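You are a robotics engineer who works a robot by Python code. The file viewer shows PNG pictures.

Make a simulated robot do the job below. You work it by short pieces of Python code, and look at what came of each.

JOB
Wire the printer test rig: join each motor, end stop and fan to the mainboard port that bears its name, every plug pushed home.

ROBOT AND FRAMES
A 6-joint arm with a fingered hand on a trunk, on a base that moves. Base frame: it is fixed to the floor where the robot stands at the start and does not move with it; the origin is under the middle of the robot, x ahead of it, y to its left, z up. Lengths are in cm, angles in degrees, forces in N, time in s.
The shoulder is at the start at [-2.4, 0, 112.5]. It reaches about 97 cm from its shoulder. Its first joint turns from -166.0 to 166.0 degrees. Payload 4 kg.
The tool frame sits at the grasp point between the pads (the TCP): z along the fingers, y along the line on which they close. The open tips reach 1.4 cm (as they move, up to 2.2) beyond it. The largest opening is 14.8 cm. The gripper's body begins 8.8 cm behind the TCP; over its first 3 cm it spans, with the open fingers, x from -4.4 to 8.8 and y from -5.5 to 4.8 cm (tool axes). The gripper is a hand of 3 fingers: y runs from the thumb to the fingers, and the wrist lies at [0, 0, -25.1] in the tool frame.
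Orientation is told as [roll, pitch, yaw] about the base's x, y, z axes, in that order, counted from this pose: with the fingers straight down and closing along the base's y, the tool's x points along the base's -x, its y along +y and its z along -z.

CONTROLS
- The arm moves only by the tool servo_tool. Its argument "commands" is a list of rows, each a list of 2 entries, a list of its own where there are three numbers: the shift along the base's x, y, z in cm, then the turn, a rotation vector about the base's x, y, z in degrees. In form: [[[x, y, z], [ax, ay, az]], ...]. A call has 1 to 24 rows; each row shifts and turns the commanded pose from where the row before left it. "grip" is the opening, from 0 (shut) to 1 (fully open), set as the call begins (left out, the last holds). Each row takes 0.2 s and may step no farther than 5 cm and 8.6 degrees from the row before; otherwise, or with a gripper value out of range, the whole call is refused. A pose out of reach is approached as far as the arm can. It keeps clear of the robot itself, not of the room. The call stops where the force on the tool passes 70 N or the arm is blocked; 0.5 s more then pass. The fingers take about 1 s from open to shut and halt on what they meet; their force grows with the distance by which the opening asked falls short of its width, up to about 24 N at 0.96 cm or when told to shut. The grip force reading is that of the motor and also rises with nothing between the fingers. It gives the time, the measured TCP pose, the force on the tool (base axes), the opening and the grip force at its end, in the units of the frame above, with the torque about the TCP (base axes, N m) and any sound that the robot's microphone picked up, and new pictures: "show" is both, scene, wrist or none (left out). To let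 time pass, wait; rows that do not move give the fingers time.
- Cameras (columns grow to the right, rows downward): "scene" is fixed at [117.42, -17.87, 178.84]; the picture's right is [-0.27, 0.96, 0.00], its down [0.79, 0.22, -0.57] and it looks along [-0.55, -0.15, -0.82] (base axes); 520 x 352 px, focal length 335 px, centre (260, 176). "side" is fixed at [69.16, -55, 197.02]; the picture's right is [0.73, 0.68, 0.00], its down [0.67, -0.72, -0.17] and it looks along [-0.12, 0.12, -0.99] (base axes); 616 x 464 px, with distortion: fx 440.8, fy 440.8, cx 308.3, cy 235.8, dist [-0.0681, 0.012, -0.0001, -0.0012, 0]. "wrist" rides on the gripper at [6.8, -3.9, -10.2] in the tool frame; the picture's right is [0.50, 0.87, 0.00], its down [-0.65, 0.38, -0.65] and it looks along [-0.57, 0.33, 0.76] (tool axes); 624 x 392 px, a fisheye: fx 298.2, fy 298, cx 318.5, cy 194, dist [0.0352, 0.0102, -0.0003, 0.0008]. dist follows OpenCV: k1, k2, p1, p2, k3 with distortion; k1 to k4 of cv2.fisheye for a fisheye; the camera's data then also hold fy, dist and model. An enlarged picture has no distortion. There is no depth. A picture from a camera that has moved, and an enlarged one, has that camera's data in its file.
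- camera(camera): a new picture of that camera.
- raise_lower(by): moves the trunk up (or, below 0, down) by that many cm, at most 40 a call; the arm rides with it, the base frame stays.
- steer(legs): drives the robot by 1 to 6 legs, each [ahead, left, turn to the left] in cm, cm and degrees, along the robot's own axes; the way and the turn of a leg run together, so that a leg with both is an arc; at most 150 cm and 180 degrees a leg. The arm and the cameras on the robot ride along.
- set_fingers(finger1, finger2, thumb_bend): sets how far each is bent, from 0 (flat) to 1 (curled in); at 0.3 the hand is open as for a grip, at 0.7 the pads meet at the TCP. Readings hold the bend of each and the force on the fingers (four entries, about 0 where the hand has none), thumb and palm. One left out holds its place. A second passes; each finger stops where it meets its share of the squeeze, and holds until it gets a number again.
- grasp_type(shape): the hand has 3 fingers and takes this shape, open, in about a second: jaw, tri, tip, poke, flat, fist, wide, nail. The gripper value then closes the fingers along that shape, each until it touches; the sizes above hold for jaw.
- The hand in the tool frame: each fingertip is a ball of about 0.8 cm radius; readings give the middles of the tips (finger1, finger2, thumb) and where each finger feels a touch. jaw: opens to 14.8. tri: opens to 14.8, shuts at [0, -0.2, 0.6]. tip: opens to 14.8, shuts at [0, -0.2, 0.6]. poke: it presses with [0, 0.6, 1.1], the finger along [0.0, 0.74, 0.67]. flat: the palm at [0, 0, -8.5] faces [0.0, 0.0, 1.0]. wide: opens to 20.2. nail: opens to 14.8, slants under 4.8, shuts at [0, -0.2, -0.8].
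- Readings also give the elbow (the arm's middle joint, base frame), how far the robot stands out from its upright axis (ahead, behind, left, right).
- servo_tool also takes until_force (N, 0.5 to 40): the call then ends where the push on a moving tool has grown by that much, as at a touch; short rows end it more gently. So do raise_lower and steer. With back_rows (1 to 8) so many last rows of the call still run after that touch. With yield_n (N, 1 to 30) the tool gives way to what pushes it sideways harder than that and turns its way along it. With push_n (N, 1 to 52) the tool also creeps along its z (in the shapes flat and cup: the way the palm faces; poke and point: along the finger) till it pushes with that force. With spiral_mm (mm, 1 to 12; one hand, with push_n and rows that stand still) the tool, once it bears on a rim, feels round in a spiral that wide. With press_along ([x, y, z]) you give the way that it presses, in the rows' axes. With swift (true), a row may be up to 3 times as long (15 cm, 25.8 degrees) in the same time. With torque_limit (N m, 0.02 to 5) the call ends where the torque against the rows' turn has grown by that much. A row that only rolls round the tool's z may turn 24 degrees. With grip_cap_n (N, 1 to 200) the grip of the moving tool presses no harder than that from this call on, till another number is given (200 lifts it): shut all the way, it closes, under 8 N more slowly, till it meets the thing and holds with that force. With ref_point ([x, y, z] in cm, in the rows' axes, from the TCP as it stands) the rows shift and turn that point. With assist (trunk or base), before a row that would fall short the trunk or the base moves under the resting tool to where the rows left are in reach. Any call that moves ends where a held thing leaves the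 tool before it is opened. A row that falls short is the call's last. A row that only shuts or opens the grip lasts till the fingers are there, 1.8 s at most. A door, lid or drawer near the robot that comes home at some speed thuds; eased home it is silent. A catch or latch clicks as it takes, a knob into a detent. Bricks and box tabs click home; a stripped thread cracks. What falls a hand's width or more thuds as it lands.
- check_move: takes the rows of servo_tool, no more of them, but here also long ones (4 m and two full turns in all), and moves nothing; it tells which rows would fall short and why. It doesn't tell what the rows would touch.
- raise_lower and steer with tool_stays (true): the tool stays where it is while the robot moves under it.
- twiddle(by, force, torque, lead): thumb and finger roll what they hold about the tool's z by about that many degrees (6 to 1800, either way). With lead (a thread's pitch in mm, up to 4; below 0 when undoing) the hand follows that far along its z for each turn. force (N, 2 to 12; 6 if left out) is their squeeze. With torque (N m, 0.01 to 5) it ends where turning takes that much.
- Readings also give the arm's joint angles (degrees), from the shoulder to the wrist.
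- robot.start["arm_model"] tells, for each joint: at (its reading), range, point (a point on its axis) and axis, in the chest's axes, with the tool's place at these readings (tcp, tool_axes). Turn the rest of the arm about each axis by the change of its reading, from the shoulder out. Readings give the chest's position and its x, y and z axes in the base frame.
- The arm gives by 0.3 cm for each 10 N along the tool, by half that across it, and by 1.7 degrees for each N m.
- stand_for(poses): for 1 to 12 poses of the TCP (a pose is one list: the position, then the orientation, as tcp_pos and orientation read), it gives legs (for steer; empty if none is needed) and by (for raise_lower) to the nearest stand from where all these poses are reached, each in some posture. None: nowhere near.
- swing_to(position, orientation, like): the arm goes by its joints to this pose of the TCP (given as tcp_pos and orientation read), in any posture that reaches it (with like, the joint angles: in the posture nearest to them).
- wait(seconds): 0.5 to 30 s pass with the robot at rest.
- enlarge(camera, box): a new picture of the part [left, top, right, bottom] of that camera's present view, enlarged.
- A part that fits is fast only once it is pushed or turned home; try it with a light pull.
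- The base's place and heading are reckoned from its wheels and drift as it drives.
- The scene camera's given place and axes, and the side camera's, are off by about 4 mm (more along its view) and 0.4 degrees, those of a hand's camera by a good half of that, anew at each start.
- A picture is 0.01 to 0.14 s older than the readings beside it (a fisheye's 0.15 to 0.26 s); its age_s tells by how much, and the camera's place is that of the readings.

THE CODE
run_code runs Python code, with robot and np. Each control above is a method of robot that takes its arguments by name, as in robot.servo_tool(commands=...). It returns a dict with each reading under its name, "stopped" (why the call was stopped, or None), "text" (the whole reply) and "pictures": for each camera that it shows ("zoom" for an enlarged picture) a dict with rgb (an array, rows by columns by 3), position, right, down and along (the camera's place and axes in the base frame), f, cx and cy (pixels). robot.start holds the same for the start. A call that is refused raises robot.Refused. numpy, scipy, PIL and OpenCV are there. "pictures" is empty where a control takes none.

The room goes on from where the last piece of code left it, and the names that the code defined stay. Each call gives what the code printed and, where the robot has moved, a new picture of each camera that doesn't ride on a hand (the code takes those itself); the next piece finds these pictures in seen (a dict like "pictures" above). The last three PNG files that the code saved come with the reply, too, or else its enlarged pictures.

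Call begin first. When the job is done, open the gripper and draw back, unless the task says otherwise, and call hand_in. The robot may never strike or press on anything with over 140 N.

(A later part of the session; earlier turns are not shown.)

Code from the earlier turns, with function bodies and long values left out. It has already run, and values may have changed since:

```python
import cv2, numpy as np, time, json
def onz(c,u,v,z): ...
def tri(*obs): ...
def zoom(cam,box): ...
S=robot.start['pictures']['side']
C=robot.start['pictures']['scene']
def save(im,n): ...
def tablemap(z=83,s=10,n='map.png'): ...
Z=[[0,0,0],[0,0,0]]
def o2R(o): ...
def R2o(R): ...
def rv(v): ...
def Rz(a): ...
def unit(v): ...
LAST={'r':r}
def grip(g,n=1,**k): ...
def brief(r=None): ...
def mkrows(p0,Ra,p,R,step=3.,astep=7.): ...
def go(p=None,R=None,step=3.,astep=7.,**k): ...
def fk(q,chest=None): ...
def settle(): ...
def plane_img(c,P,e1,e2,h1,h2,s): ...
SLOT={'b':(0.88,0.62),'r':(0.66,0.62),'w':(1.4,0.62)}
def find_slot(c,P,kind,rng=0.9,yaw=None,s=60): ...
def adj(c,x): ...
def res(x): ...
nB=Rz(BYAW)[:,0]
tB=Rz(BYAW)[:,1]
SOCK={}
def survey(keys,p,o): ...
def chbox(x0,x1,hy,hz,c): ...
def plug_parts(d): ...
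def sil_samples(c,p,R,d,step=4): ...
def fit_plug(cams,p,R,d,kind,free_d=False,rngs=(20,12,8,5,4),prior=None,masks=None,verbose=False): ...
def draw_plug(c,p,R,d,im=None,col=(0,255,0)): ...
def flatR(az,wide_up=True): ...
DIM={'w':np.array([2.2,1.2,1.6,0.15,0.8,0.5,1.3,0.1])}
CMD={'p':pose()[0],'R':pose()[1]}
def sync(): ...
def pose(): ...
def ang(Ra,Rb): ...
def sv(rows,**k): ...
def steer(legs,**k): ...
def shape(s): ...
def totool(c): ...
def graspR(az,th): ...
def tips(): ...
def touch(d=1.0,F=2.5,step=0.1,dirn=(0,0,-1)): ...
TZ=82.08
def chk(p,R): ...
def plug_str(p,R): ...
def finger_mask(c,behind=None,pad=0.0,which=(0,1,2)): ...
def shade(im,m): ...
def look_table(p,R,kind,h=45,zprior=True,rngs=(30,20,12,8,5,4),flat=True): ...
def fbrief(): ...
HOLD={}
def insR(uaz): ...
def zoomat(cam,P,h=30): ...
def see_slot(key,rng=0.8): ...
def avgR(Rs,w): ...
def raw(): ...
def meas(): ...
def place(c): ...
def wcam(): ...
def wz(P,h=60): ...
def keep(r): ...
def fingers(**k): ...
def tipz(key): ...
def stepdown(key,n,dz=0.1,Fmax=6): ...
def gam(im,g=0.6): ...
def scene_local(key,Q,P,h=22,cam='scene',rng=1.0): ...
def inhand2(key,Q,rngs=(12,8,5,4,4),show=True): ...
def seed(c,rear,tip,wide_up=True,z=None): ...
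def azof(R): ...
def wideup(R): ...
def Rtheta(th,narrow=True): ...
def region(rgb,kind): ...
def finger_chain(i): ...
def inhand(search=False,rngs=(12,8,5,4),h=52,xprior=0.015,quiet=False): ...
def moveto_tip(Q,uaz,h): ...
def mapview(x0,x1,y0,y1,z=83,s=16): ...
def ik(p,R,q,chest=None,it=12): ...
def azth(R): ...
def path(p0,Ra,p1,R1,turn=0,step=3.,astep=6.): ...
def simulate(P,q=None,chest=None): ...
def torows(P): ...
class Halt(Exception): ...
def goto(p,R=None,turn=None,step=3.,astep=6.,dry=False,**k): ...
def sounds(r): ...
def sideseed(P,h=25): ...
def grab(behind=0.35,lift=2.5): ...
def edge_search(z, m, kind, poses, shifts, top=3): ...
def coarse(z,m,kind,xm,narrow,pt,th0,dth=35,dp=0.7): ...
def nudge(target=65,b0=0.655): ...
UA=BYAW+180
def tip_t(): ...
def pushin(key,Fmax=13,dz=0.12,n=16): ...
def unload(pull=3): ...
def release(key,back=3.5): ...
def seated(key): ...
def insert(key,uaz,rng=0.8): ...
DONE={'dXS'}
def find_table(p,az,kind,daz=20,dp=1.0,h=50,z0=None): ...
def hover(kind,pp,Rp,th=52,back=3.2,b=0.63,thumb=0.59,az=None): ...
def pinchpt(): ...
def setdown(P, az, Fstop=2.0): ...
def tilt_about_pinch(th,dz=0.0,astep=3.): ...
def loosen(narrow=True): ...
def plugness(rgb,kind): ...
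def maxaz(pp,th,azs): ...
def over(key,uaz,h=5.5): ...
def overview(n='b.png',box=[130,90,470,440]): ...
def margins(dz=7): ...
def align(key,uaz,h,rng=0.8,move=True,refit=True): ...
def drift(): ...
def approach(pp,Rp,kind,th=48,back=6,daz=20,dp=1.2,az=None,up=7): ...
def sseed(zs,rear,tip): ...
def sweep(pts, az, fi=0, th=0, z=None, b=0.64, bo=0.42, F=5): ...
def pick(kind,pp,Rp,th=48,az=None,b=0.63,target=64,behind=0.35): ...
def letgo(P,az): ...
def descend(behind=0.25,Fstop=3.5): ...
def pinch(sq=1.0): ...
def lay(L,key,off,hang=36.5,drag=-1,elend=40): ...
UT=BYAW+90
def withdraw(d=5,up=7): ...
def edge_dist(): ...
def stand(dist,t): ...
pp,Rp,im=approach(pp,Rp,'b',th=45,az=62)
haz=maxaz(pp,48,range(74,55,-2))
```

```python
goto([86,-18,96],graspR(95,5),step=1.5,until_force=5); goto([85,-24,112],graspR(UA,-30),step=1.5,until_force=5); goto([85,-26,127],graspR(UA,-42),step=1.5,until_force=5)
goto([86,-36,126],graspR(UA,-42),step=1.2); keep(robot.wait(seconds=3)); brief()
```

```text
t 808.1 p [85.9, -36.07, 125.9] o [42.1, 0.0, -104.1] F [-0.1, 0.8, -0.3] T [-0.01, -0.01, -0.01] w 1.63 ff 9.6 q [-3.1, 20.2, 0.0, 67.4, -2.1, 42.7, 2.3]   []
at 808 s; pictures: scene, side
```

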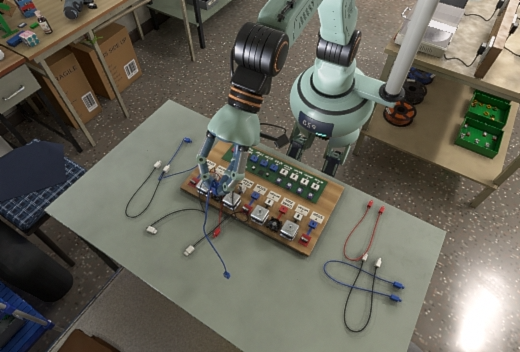

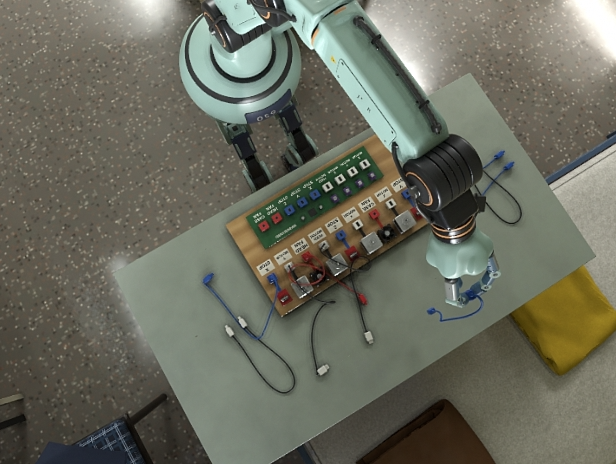

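```python
B,e=tri((S,431,312),(C,226,274)); B=B+drift(); print(B,e,B-raw()[0])
def chest_at(dist,t):
    d0,t0=edge_dist(); w=np.array([0.961,-0.276,0])*(d0-dist)+np.array([0.276,0.961,0])*(t-t0)
    return np.array(LAST['r']['chest position'])+w,np.array(LAST['r']['chest axes']).T
def best_stand(poses,dists=(27,30,33,36,40),dts=range(-30,31,5),show=4):
    # poses: way from the present tool pose; the base moves first, under the resting tool
    d0,t0=edge_dist(); out=[]; p0,Ra=pose(); P=[]; a=(p0,Ra)
    for b in poses: P+=path(*a,*b,step=5,astep=12); a=b
    for d in dists:
        for dt in dts:
            t=t0+dt
            if t<-62 or t>22: continue
            q=np.array(LAST['r']['joint angles'],float); ok=True
            for s in (0.33,0.66,1): q,e=ik(p0,Ra,q,chest_at(d0+(d-d0)*s,t0+dt*s)); ok&=e<0.01
            if not ok: continue
            qe,m,j,e=simulate(P,q,chest_at(d,t))
            if e<0.01: out.append((min(m,25)+min(abs(qe[5]),25)-0.15*np.hypot(d-d0,dt)-0.2*j,d,round(t,1),round(m),round(j),qe.round(0).tolist()))
    out.sort(key=lambda x:-x[0])
    for o in out[:show]: print(o)
    return out[0][1:3]
def stand(dist,t,stay=False):
    d0,t0=edge_dist(); h=LAST['r']['robot x, y, heading'][2]; w=np.array([0.961,-0.276])*(d0-dist)+np.array([0.276,0.961])*(t-t0)
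    if np.linalg.norm(w)<1: return
    v=Rz(h)[:2,:2].T@w; r=steer([[float(v[0]),float(v[1]),0.]],**({'tool_stays':True} if stay else {})); print('stand',np.round(edge_dist(),1))
    if r['stopped']: raise Halt(r['stopped'])
def inspose(key,uaz,h): Ri=insR(uaz); return SOCK[key]+[0,0,h]-Ri@tip_t(),Ri
def come_over(key,uaz):
    d,t=best_stand([inspose(key,uaz,9),inspose(key,uaz,-1)]); stand(d,t,True); over(key,uaz); margins()
lay([90,-38],'dZS',(B-raw()[0])[:2],hang=35.5)
come_over('dZS',UA); overview(box=[230,170,470,400])
save(align('dZS',UA,4,rng=1.4),'a.png')
```

```text
[ 91.05 -35.07  89.78] [0.03, 0.03] [  5.15   1.   -36.12]
(np.float64(41.67560005423841), 30, 15.2, 44, 18, [39.0, 42.0, 0.0, 102.0, 89.0, 25.0, -120.0])
(np.float64(41.64864899443965), 27, 15.2, 39, 19, [42.0, 40.0, 0.0, 107.0, 94.0, 26.0, -127.0])
(np.float64(40.99748729825906), 27, 10.2, 32, 23, [37.0, 37.0, 0.0, 114.0, 106.0, 24.0, -137.0])
(np.float64(40.82545426067698), 40, 15.2, 64, 14, [33.0, 49.0, 0.0, 83.0, 65.0, 24.0, -89.0])
base [21.04, 9.62, -15.8] None
stand [30.  15.1]
t 836.3 p [61.37, -35.07, 93.0] o [34.8, -0.7, -105.6] F [-0.1, 0.4, 0.4] T [0.0, 0.0, 0.01] w 1.65 ff 9.6 q [39.7, 33.4, 0.0, 104.0, 75.1, 26.0, -105.4]   []
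descent ends [  38.91   41.66    0.    103.16   90.88   24.75 -122.24] margin 43 jump 3 err 0.001
inhand p [0.09 0.08 0.75] xm 0.09 theta 50.4 ax 1.2 roll -0.6 pinch along -0.31 up 0.17 {'n': [(88, 158)], 'rms': 0.01}
slot [ 62.09 -36.17  85.03] 0.87 moved [ 0.13 -0.95] tip-slot n,t,z [-0.63  0.93  5.5 ] axis [-0.08  0.03 -1.  ]
at 838 s; pictures: scene, side, b.png, a.png
```

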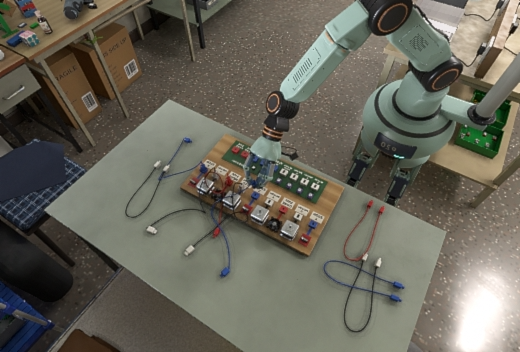

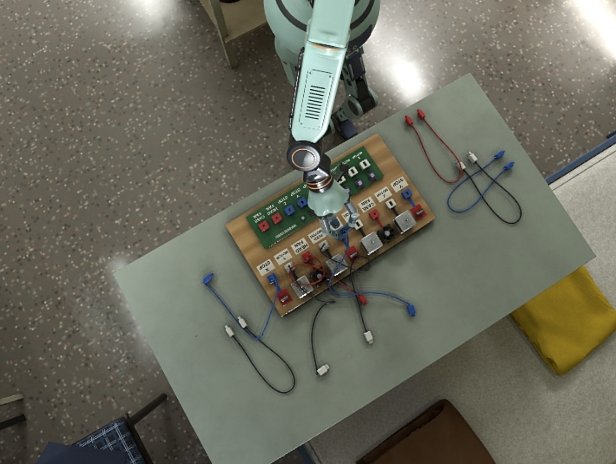

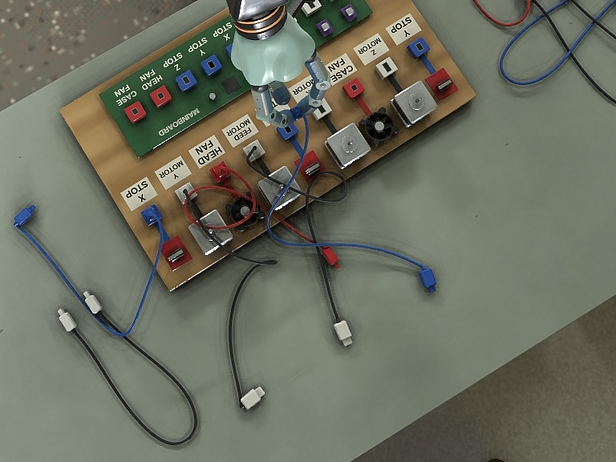

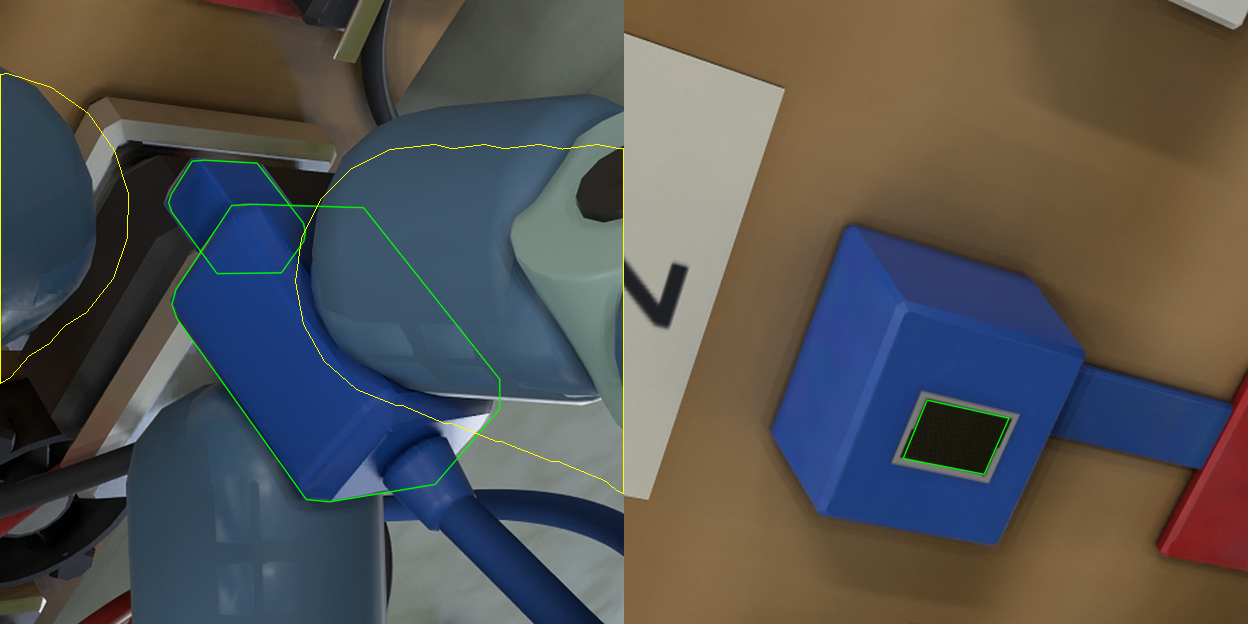

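```python
fingers(thumb_bend=0.607)
insert('dZS',UA)
```

```text
inhand p [0.07 0.09 0.8 ] xm 0.07 theta 50.6 ax 1.4 roll -0.4 pinch along -0.34 up 0.20 {'n': [(87, 158)], 'rms': 0.01}
slot [ 62.09 -36.15  85.03] 0.87 moved [-0.    0.02] tip-slot n,t,z [ 0.08 -0.03  3.97] axis [ 0.01  0.   -1.  ]
inhand p [0.08 0.09 0.78] xm 0.08 theta 50.8 ax 1.3 roll -0.7 pinch along -0.33 up 0.19 {'n': [(87, 157)], 'rms': 0.011}
slot [ 62.05 -36.05  85.03] 0.86 moved [-0.03  0.11] tip-slot n,t,z [-0.01 -0.07  2.24] axis [ 0. -0. -1.]
0.17:-0.1(0.2,-0.3) 0.01:0.3(0.4,-0.3) 0.01:1.0(0.1,-0.7) -0.12:1.7(0.4,-0.1) -0.11:3.8(-0.3,-0.2) -0.15:4.7(-0.2,-0.1) -0.25:6.3(-0.8,-0.7) -0.29:8.5(-1.9,0.0) -0.44:7.5(-1.0,0.2) -0.48:8.5(-1.5,-0.9) -0.46:9.6(-1.5,-0.9) -0.71:8.6(-1.6,0.3) -0.78:8.5(-1.6,-0.3) ['heard: snap'] -0.80:10.8(-1.8,-0.8) -0.82:13.3(-1.6,-1.1)
pull 9.9 5.5 4.5 2.9 0.6 -1.6 -2.9 -4.8
seated dZS
at 865 s; pictures: scene, side, a.png
```

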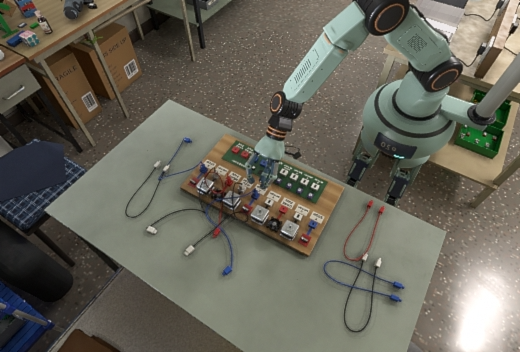

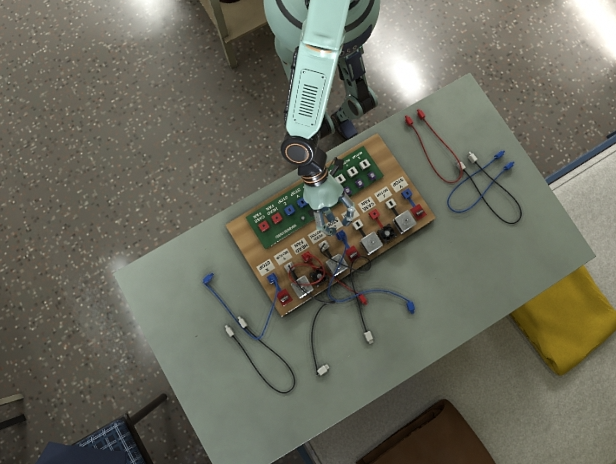

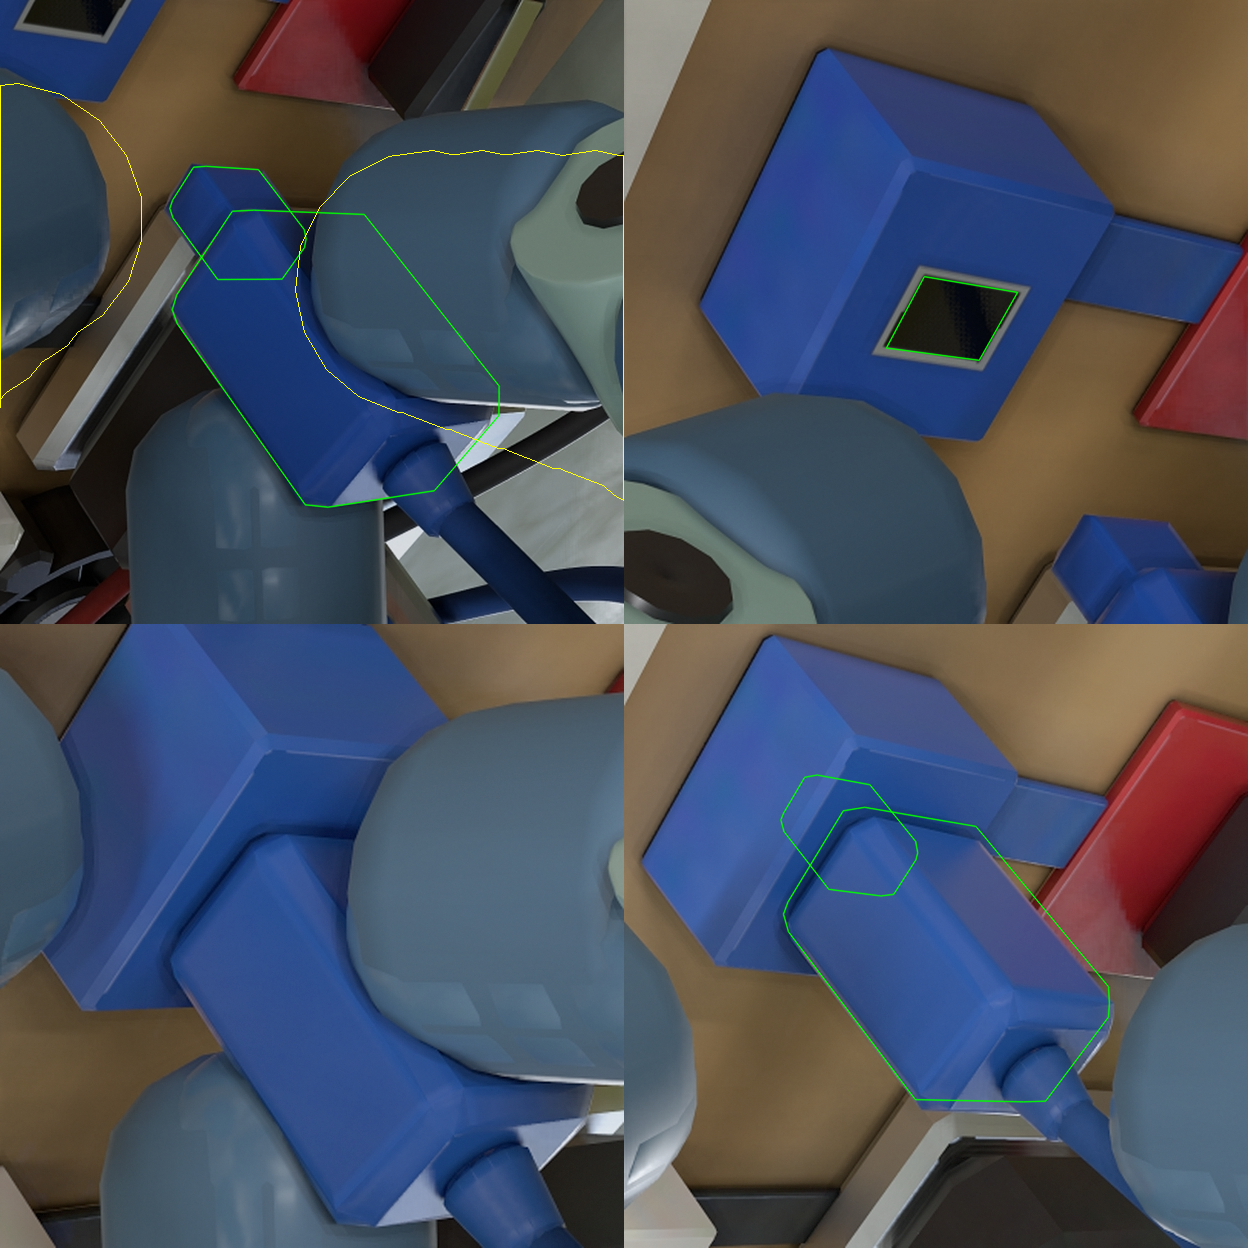

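```python
withdraw(); goto([60,-10,105],graspR(UA,5)); goto([50,-15,108],graspR(UA,5))
zs=zoom('side',[390,95,540,235]); save(zs['rgb'],'b.png')
pp,Rp=sseed(zs,(166,86),(151,53))
pp,Rp,im=approach(pp,Rp,'r',th=48); save(np.hstack([im,cv2.resize(wcam()['rgb'],(993,624))]),'a.png')
```

```text
p [55.62  4.54 82.88] az 154.1 el 0.0 roll 0.0
t 878.6 p [59.59, 2.58, 86.81] o [-47.9, 0.1, -116.2] F [-0.3, -0.1, -0.1] T [0.0, 0.01, 0.0] w 3.74 ff 0.1 q [-0.3, 52.9, 0.0, 79.4, 7.7, 87.6, 6.8]   []
found p [56.06  4.82 82.81] az 161.7 el -0.6 roll -0.5 {'n': [(146, 155)], 'rms': 0.008}
at 879 s; pictures: scene, side, b.png, a.png
```

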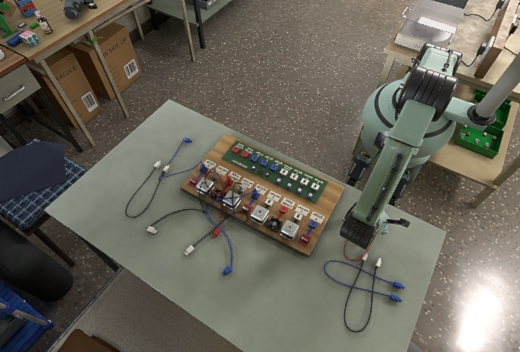

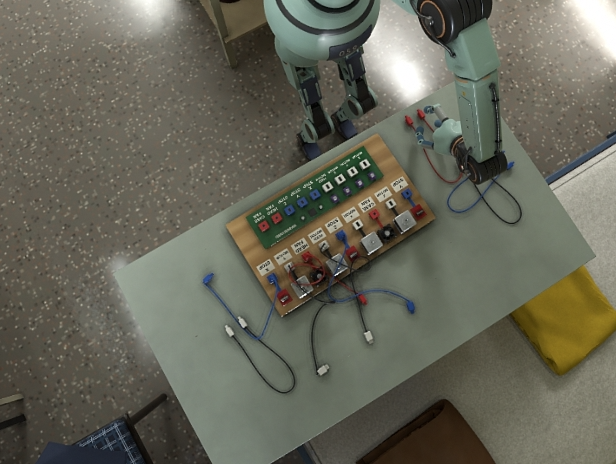

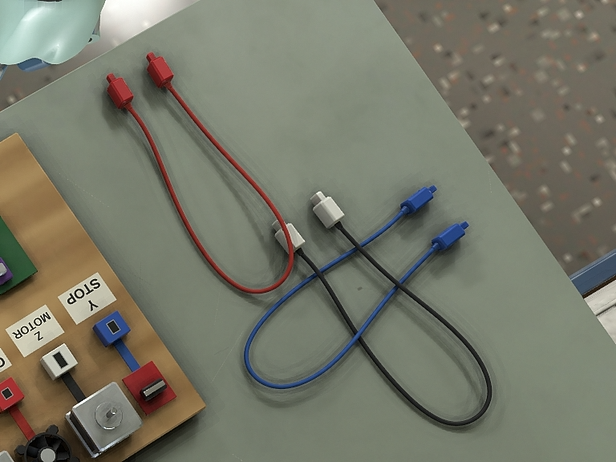

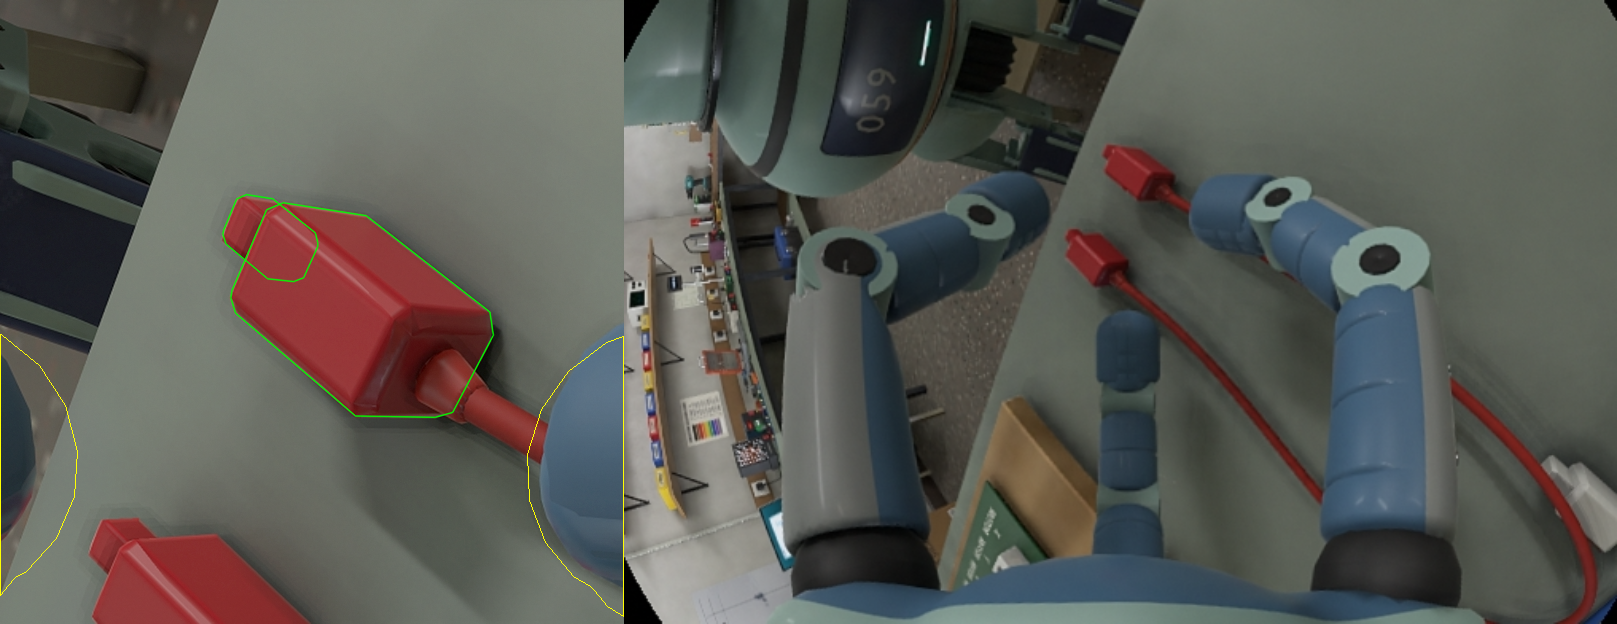

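```python
pick('r',pp,Rp,th=48,target=63)
goto([61,3,96],graspR(UA,10),step=1.5,until_force=5); goto([64,1,114],graspR(UA,-30),step=1.5,until_force=5); goto([66,0,128],graspR(UA,-42),step=1.5,until_force=5)
stand(27,4)
goto([87,-27,126],graspR(UA,-42),step=1.2); keep(robot.wait(seconds=3)); brief()
```

```text
plug p [56.04  4.81 82.85] az 161.7 el -0.4 roll -1.0 {'n': [(119, 158)], 'rms': 0.007}
down: tips z [83.   82.99] F [0.14, -0.2, 0.04] touch None 
before squeeze [82.94 82.86] [0.24, -0.1, 0.24]
inhand p [ 0.02 -0.31  0.73] xm 0.02 theta 43.6 ax -1.5 roll 1.1 pinch along -0.46 up 0.04 {'n': [(102, 161)], 'rms': 0.007}
  thumb 0.655 y -1.64 f 3.2 theta 50.8 [(57, 155)]
  thumb 0.665 y -1.64 f 2.7 theta 51.9 [(59, 156)]
  thumb 0.675 y -1.18 f 5.0 theta 55.2 [(50, 153)]
  thumb 0.685 y -1.18 f 4.7 theta 59.5 [(52, 151)]
  thumb 0.695 y -0.87 f 7.5 theta 57.6 [(47, 151)]
  thumb 0.705 y -0.87 f 6.3 theta 59.4 [(47, 150)]
  thumb 0.715 y -0.45 f 9.0 theta 60.9 [(43, 150)]
inhand p [0.   0.07 0.89] xm 0.00 theta 55.8 ax -1.3 roll 1.0 pinch along -0.39 up 0.13 {'n': [(92, 151)], 'rms': 0.009}
bend [0.69, 0.69, 0.6] tips [[1.13, 0.13, 0.48], [-1.1, 0.23, 0.51], [-0.01, -2.7, 0.6]] ff [9.8, 9.9, 0.1, 0.0, 0.1, 0.0] touch [[0.63, 0.23, 0.52], [-0.64, 0.14, 0.53], None] F [-0.3, 0.2, 0.4]
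base [21.01, -2.12, -16.0] None
stand [26.8  3.8]
t 926.5 p [86.99, -26.88, 125.92] o [41.9, -0.1, -104.2] F [-0.2, 0.4, -0.8] T [0.01, -0.02, 0.01] w 1.54 ff 10.0 q [7.5, 21.7, 0.0, 65.1, 9.6, 44.4, -13.1]   []
at 927 s; pictures: scene, side, a.png
```

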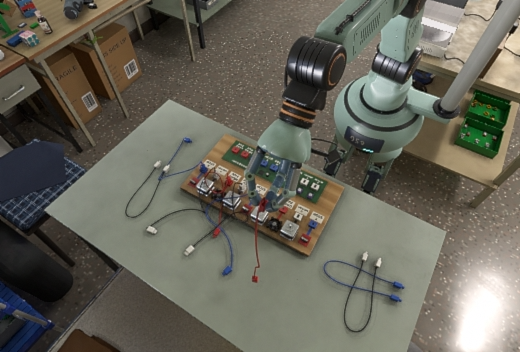

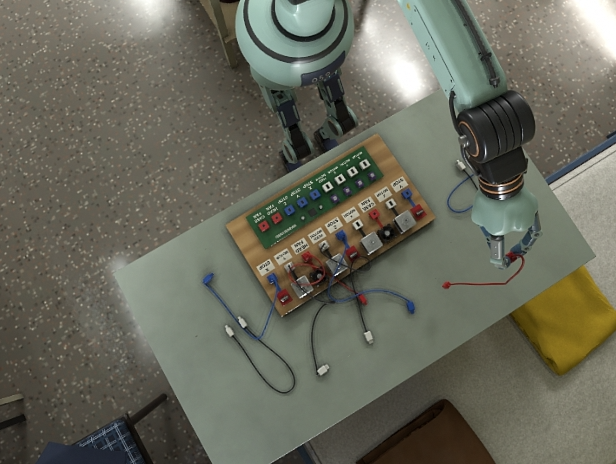

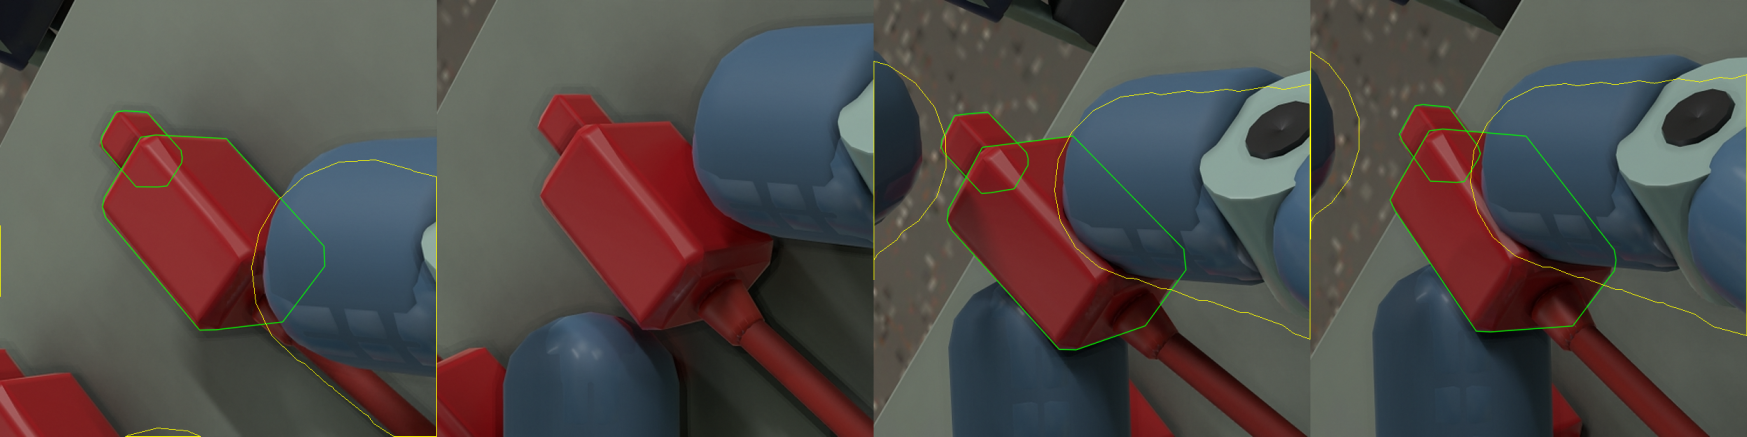

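```python
def hangoff(s,c):
    B,e=tri((S,*s),(C,*c)); B=B+drift(); o=B-raw()[0]; print('hangs at',B,e,o); return o
o=hangoff((446,285),(255,279))
lay([93,-23],'dCF',o[:2],hang=-o[2]-0.5)
come_over('dCF',UA); overview(box=[260,150,500,380])
fingers(thumb_bend=0.59)
save(align('dCF',UA,4,rng=1.4),'a.png')
```

```text
hangs at [ 89.89 -28.12  88.4 ] [0.07, 0.07] [  2.9   -1.24 -37.52]
(np.float64(44.79527714413109), 27, 18.7, 33, 15, [37.0, 36.0, 0.0, 114.0, 100.0, 25.0, -130.0])
(np.float64(43.45770859282404), 30, 18.7, 38, 14, [34.0, 38.0, 0.0, 109.0, 95.0, 24.0, -123.0])
(np.float64(43.349780921157006), 27, 13.7, 27, 18, [31.0, 34.0, 0.0, 119.0, 113.0, 24.0, -139.0])
(np.float64(42.2312407954232), 33, 18.7, 43, 14, [33.0, 40.0, 0.0, 103.0, 89.0, 22.0, -114.0])
base [25.15, 12.5, -15.8] None
stand [26.9 19. ]
t 954.7 p [64.09, -25.92, 93.34] o [34.1, 1.4, -105.3] F [0.1, 0.2, 0.3] T [-0.02, 0.0, 0.02] w 1.53 ff 10.0 q [37.1, 27.9, 0.0, 114.1, 82.8, 25.1, -111.6]   []
descent ends [  36.38   37.11    0.    113.33  101.45   25.12 -131.59] margin 33 jump 3 err 0.001
inhand p [-0.    0.08  0.91] xm -0.00 theta 53.7 ax -1.8 roll 1.9 pinch along -0.44 up 0.16 {'n': [(88, 154)], 'rms': 0.01}
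slot [ 64.73 -25.94  85.17] 0.89 moved [-0.04  0.14] tip-slot n,t,z [-0.06 -0.19  5.48] axis [-0.04  0.   -1.  ]
at 957 s; pictures: scene, side, b.png, a.png
```

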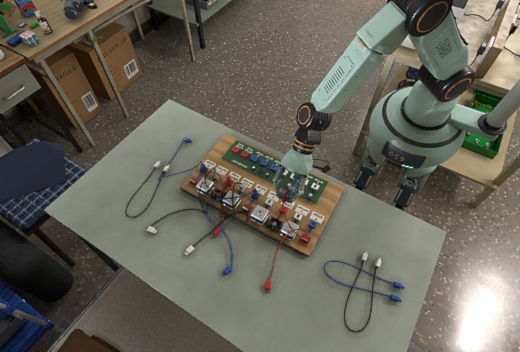

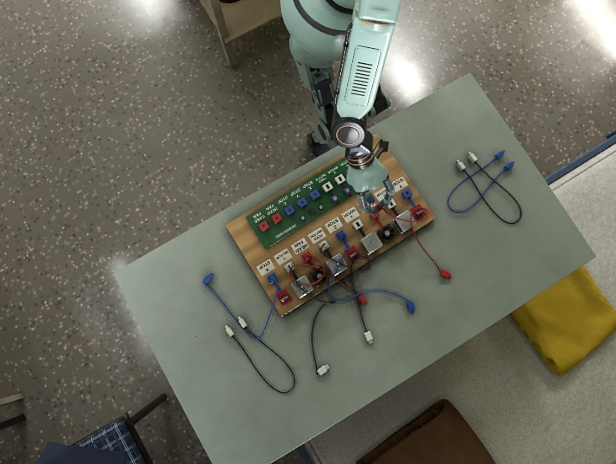

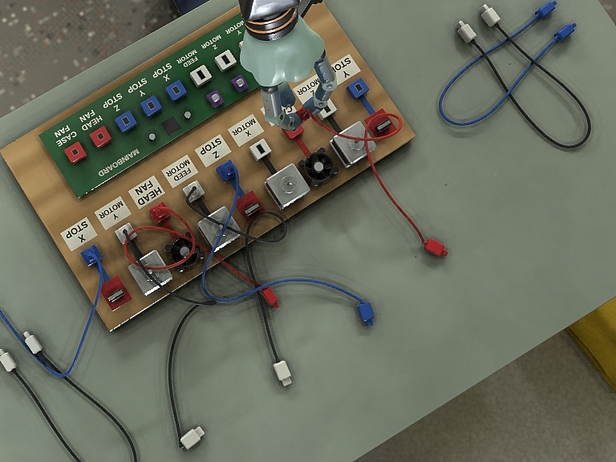

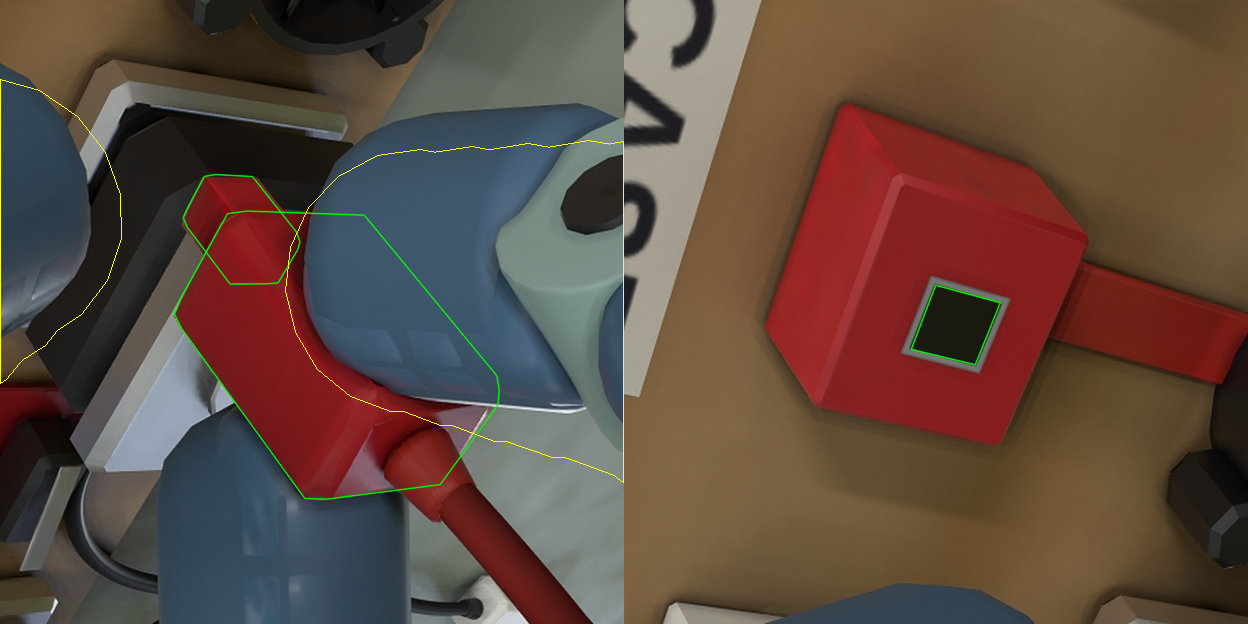

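```python
def setz(key,z):
    SOCK[key][2]=z
for k in SOCK: SOCK[k][2]=85.03 if k[0]=='d' else 85.8
fingers(thumb_bend=0.607)
insert('dCF',UA)
```

```text
inhand p [0.   0.08 0.9 ] xm -0.00 theta 53.8 ax -2.2 roll 1.8 pinch along -0.44 up 0.15 {'n': [(88, 154)], 'rms': 0.01}
slot [ 64.85 -26.04  85.03] 0.86 moved [ 0.12 -0.11] tip-slot n,t,z [-0.15  0.07  4.19] axis [ 0.   -0.01 -1.  ]
inhand p [0.01 0.07 0.9 ] xm 0.01 theta 53.8 ax -2.1 roll 1.8 pinch along -0.43 up 0.15 {'n': [(88, 154)], 'rms': 0.01}
slot [ 64.83 -26.03  85.03] 0.85 moved [-0.02  0.01] tip-slot n,t,z [-0.02  0.02  2.29] axis [ 0. -0. -1.]
0.17:0.0(0.4,-0.1) 0.06:0.5(0.1,-0.5) -0.03:1.9(-0.3,0.2) -0.19:4.5(0.8,0.0) -0.21:5.8(-0.2,0.2) -0.18:6.9(-0.2,-0.0) -0.23:7.5(-0.5,-0.1) -0.38:8.9(-0.0,0.2) -0.43:9.2(-0.6,0.3) -0.54:10.0(-0.5,0.5) -0.69:10.7(0.1,0.6) -0.71:10.8(0.2,-0.0) -0.75:11.1(-0.8,0.4) -0.90:11.5(-0.4,-0.4) -1.01:13.5(-0.2,-0.1)
inhand p [0.08 0.67 0.96] xm 0.08 theta 31.6 ax -1.5 roll -0.9 pinch along -0.10 up 0.50 {'n': [(57, 170)], 'rms': 0.011}
NOT seated
at 973 s; pictures: scene, side, a.png
```

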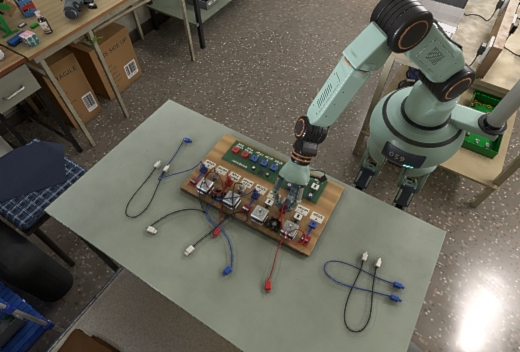

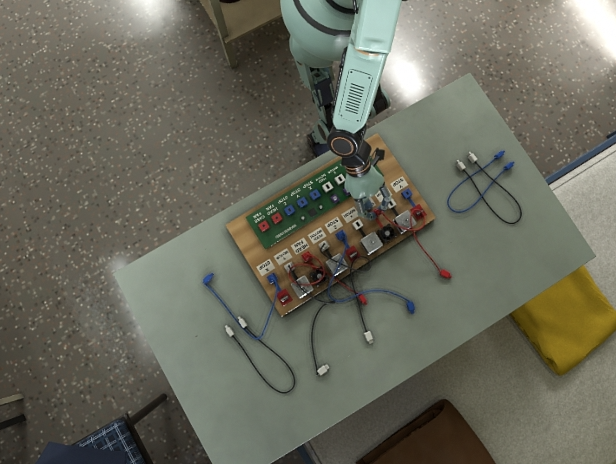

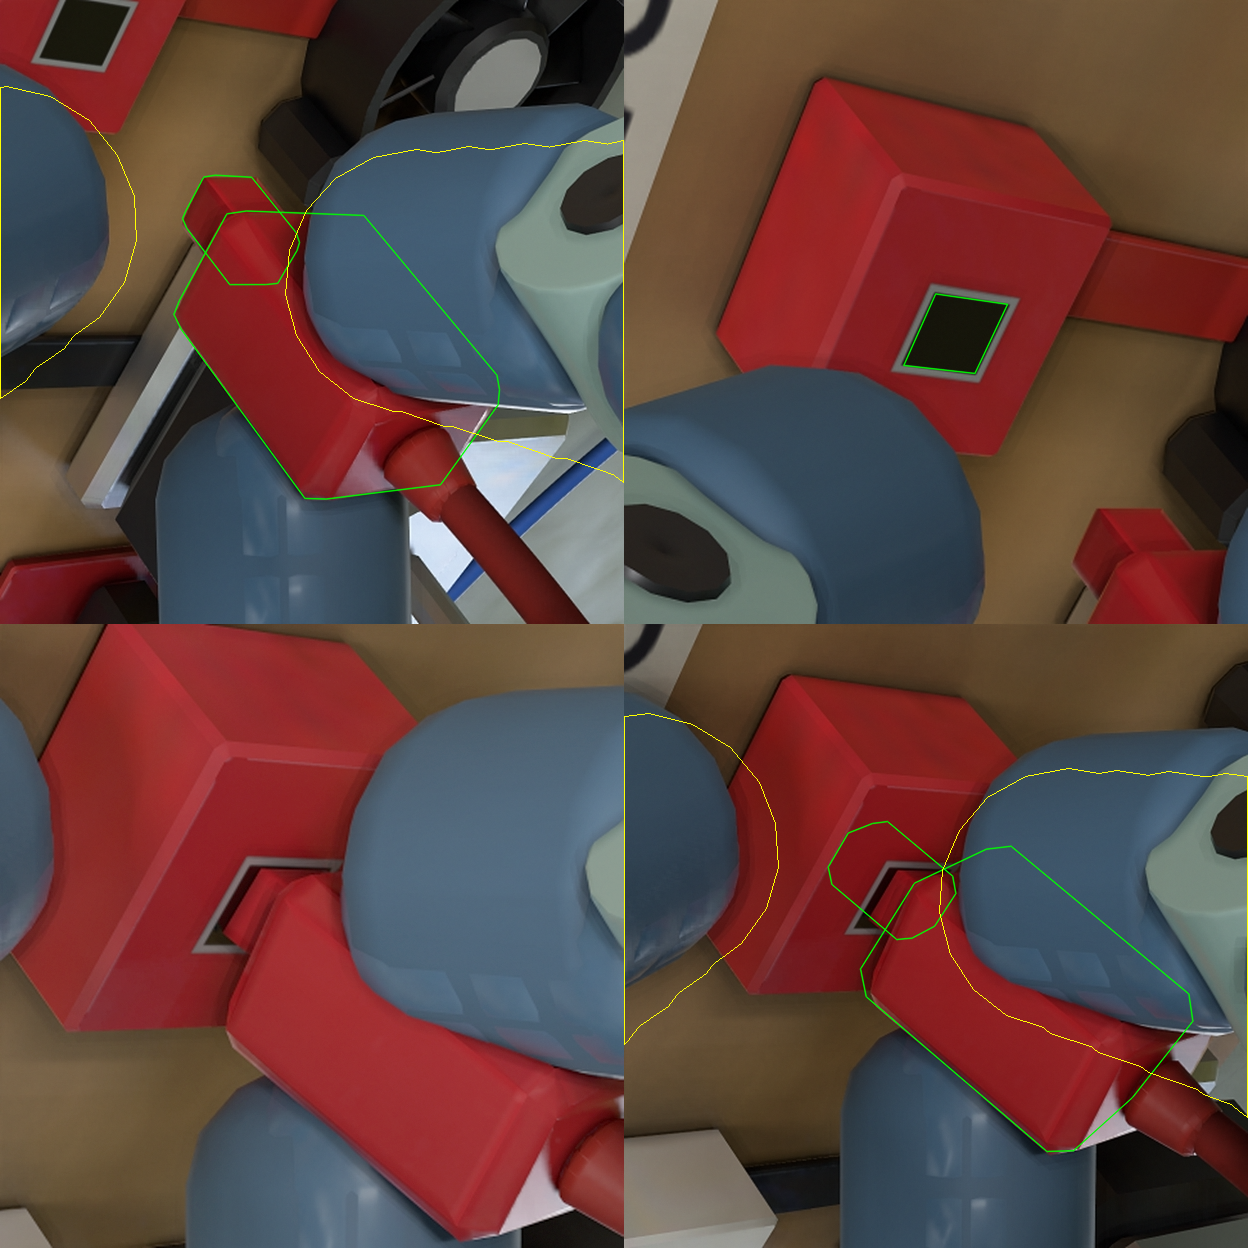

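```python
def mv(d,n=2):
    r=keep(robot.servo_tool(commands=[[[float(x) for x in d],[0,0,0]]]+[Z]*n)); CMD['p']=CMD['p']+d
    if sounds(r) or r['stopped']: print('!!',sounds(r),r['stopped'])
    return r
def Fb(): F=np.array(LAST['r']['mean force']); return np.array([F@nB,F@tB,F[2]])
def state(key,search=True,show=True):
    im=inhand(search,quiet=True); p,R=meas(); a=R@HOLD['R'][:,0]; e=p+R@tip_t()-SOCK[key]; pin=pinchpt()-HOLD['p']; at=HOLD['R'][:,0]
    tilt=np.degrees([-a@nB,-a@tB])
    if show: print('  tilt n,t',tilt.round(0),'tip',np.array([e@nB,e@tB,e[2]]),'pinch along %.2f up %.2f'%(pin@at,pin@np.cross([1,0,0],at)),'F',Fb(),HOLD['q']['n'])
    return im,tilt,e
while Fb()[2]>4: mv(np.array([0,0,0.12]))
ims=[state('dCF')[0]]
for i in range(5):
    mv(-0.17*nB+[0,0,0.03]); im,tilt,e=state('dCF'); ims.append(im)
    if tilt[0]<4: break
save(cv2.resize(np.hstack(ims),None,fx=0.5,fy=0.5,interpolation=cv2.INTER_AREA),'a.png'); save(gam(zoomat('scene',SOCK['dCF']+[0,0,1],14)['rgb']),'b.png')
```

```text
tilt n,t [18. -1.] tip [-0.18 -0.06 -0.6 ] pinch along -0.08 up 0.41 F [0.2  0.1  3.16] [(55, 164)]
  tilt n,t [10.  3.] tip [ 0.07 -0.04 -0.49] pinch along -0.14 up 0.36 F [ 1.47 -0.82  2.71] [(58, 157)]
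  tilt n,t [6. 3.] tip [-0.04 -0.1  -0.56] pinch along -0.14 up 0.38 F [ 2.3  -0.42  2.42] [(58, 153)]
  tilt n,t [4. 2.] tip [-0.01  0.02 -0.53] pinch along -0.17 up 0.37 F [ 2.67 -0.22  2.35] [(57, 156)]
at 978 s; pictures: scene, side, a.png, b.png
```

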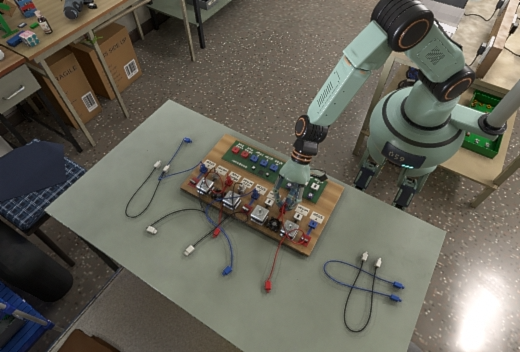

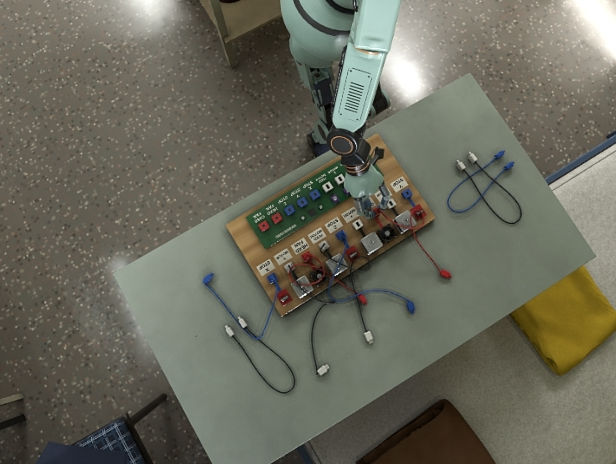

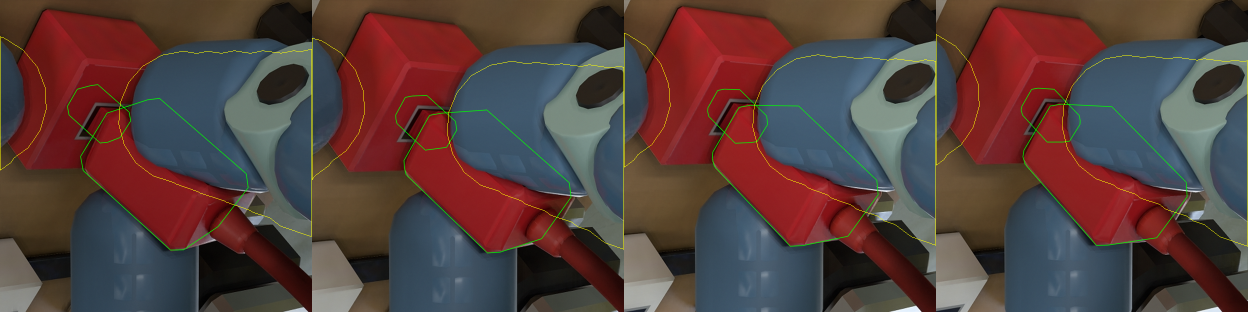

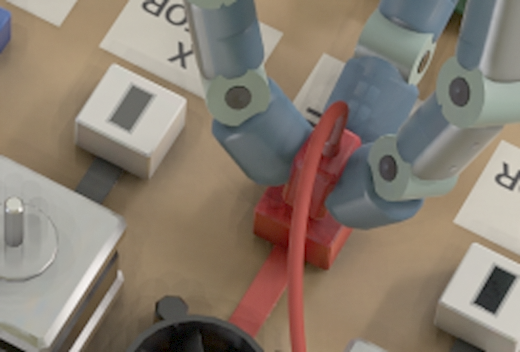

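```python
def pushin(key,Fmax=14,dz=0.12,n=18):
    snap=False; log=[]; corr=np.zeros(3)
    for i in range(n):
        r=keep(robot.servo_tool(commands=[[[float(corr[0]),float(corr[1]),-dz],[0,0,0]],Z,Z])); CMD['p']=CMD['p']+corr+[0,0,-dz]; corr=np.zeros(3)
        F=Fb(); s='%.2f:%.1f(%.1f,%.1f)'%(tipz(key),F[2],F[0],F[1])
        if sounds(r): s+=str(sounds(r)); snap=snap or 'snap' in r['text']
        if not snap and F[2]>5:
            p0,R0_=HOLD['p'].copy(),HOLD['R'].copy(); im,tilt,e=state(key,search=False,show=False); HOLD['tilt']=tilt
            s+='[%.0f,%.0f d%.2f]'%(*tilt,e[2])
            if HOLD['q']['n'][0][0]>35:
                t=np.sign(tilt)*np.clip(abs(tilt)-2.5,0,5)*0.025; corr=-(t[0]*nB+t[1]*tB)
            if abs(tilt).max()>16: log.append(s+' tipped'); break
            HOLD['p'],HOLD['R']=(HOLD['p'],HOLD['R']) if HOLD['q']['n'][0][0]>35 else (p0,R0_)
        log.append(s)
        if r['stopped']: log.append(r['stopped']); break
        if F[2]>(11 if snap else Fmax): break
    print(' '.join(log)); return snap
def finish(key,im=None):
    snap=pushin(key)
    im2=gam(wz(SOCK[key]+[0,0,0.5],40)['rgb'],0.8)
    if snap and unload(): im3=release(key); DONE.add(key); print('seated',key,len(DONE))
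    else:
        while Fb()[2]>4: mv(np.array([0,0,0.12]))
        im3=state(key)[0]; print('NOT seated')
    o=np.hstack([im2,im3]); save(o if im is None else cv2.resize(np.hstack([im,o]),None,fx=0.7,fy=0.7,interpolation=cv2.INTER_AREA),'a.png')
def insert(key,uaz,rng=0.8):
    sv([Z]);sv([Z]);sv([Z])
    align(key,uaz,2.4,rng); im=align(key,uaz,0.25); finish(key,im)
finish('dCF')
```

```text
-0.52:4.3(2.6,-1.0) -0.53:6.5(2.5,0.8)[3,3 d-0.49] -0.53:8.8(1.4,1.2)[4,3 d-0.51] -0.65:10.1(1.3,0.2)[4,2 d-0.66] -0.64:12.1(1.6,1.4)[4,2 d-0.67] -0.69:13.7(1.5,1.6)[1,3 d-0.63] -0.72:16.0(-0.2,0.6)[1,3 d-0.64]
  tilt n,t [-2.  2.] tip [ 0.04 -0.12 -0.54] pinch along -0.07 up 0.35 F [2.67 1.1  3.61] [(58, 150)]
NOT seated
at 988 s; pictures: scene, side, a.png
```

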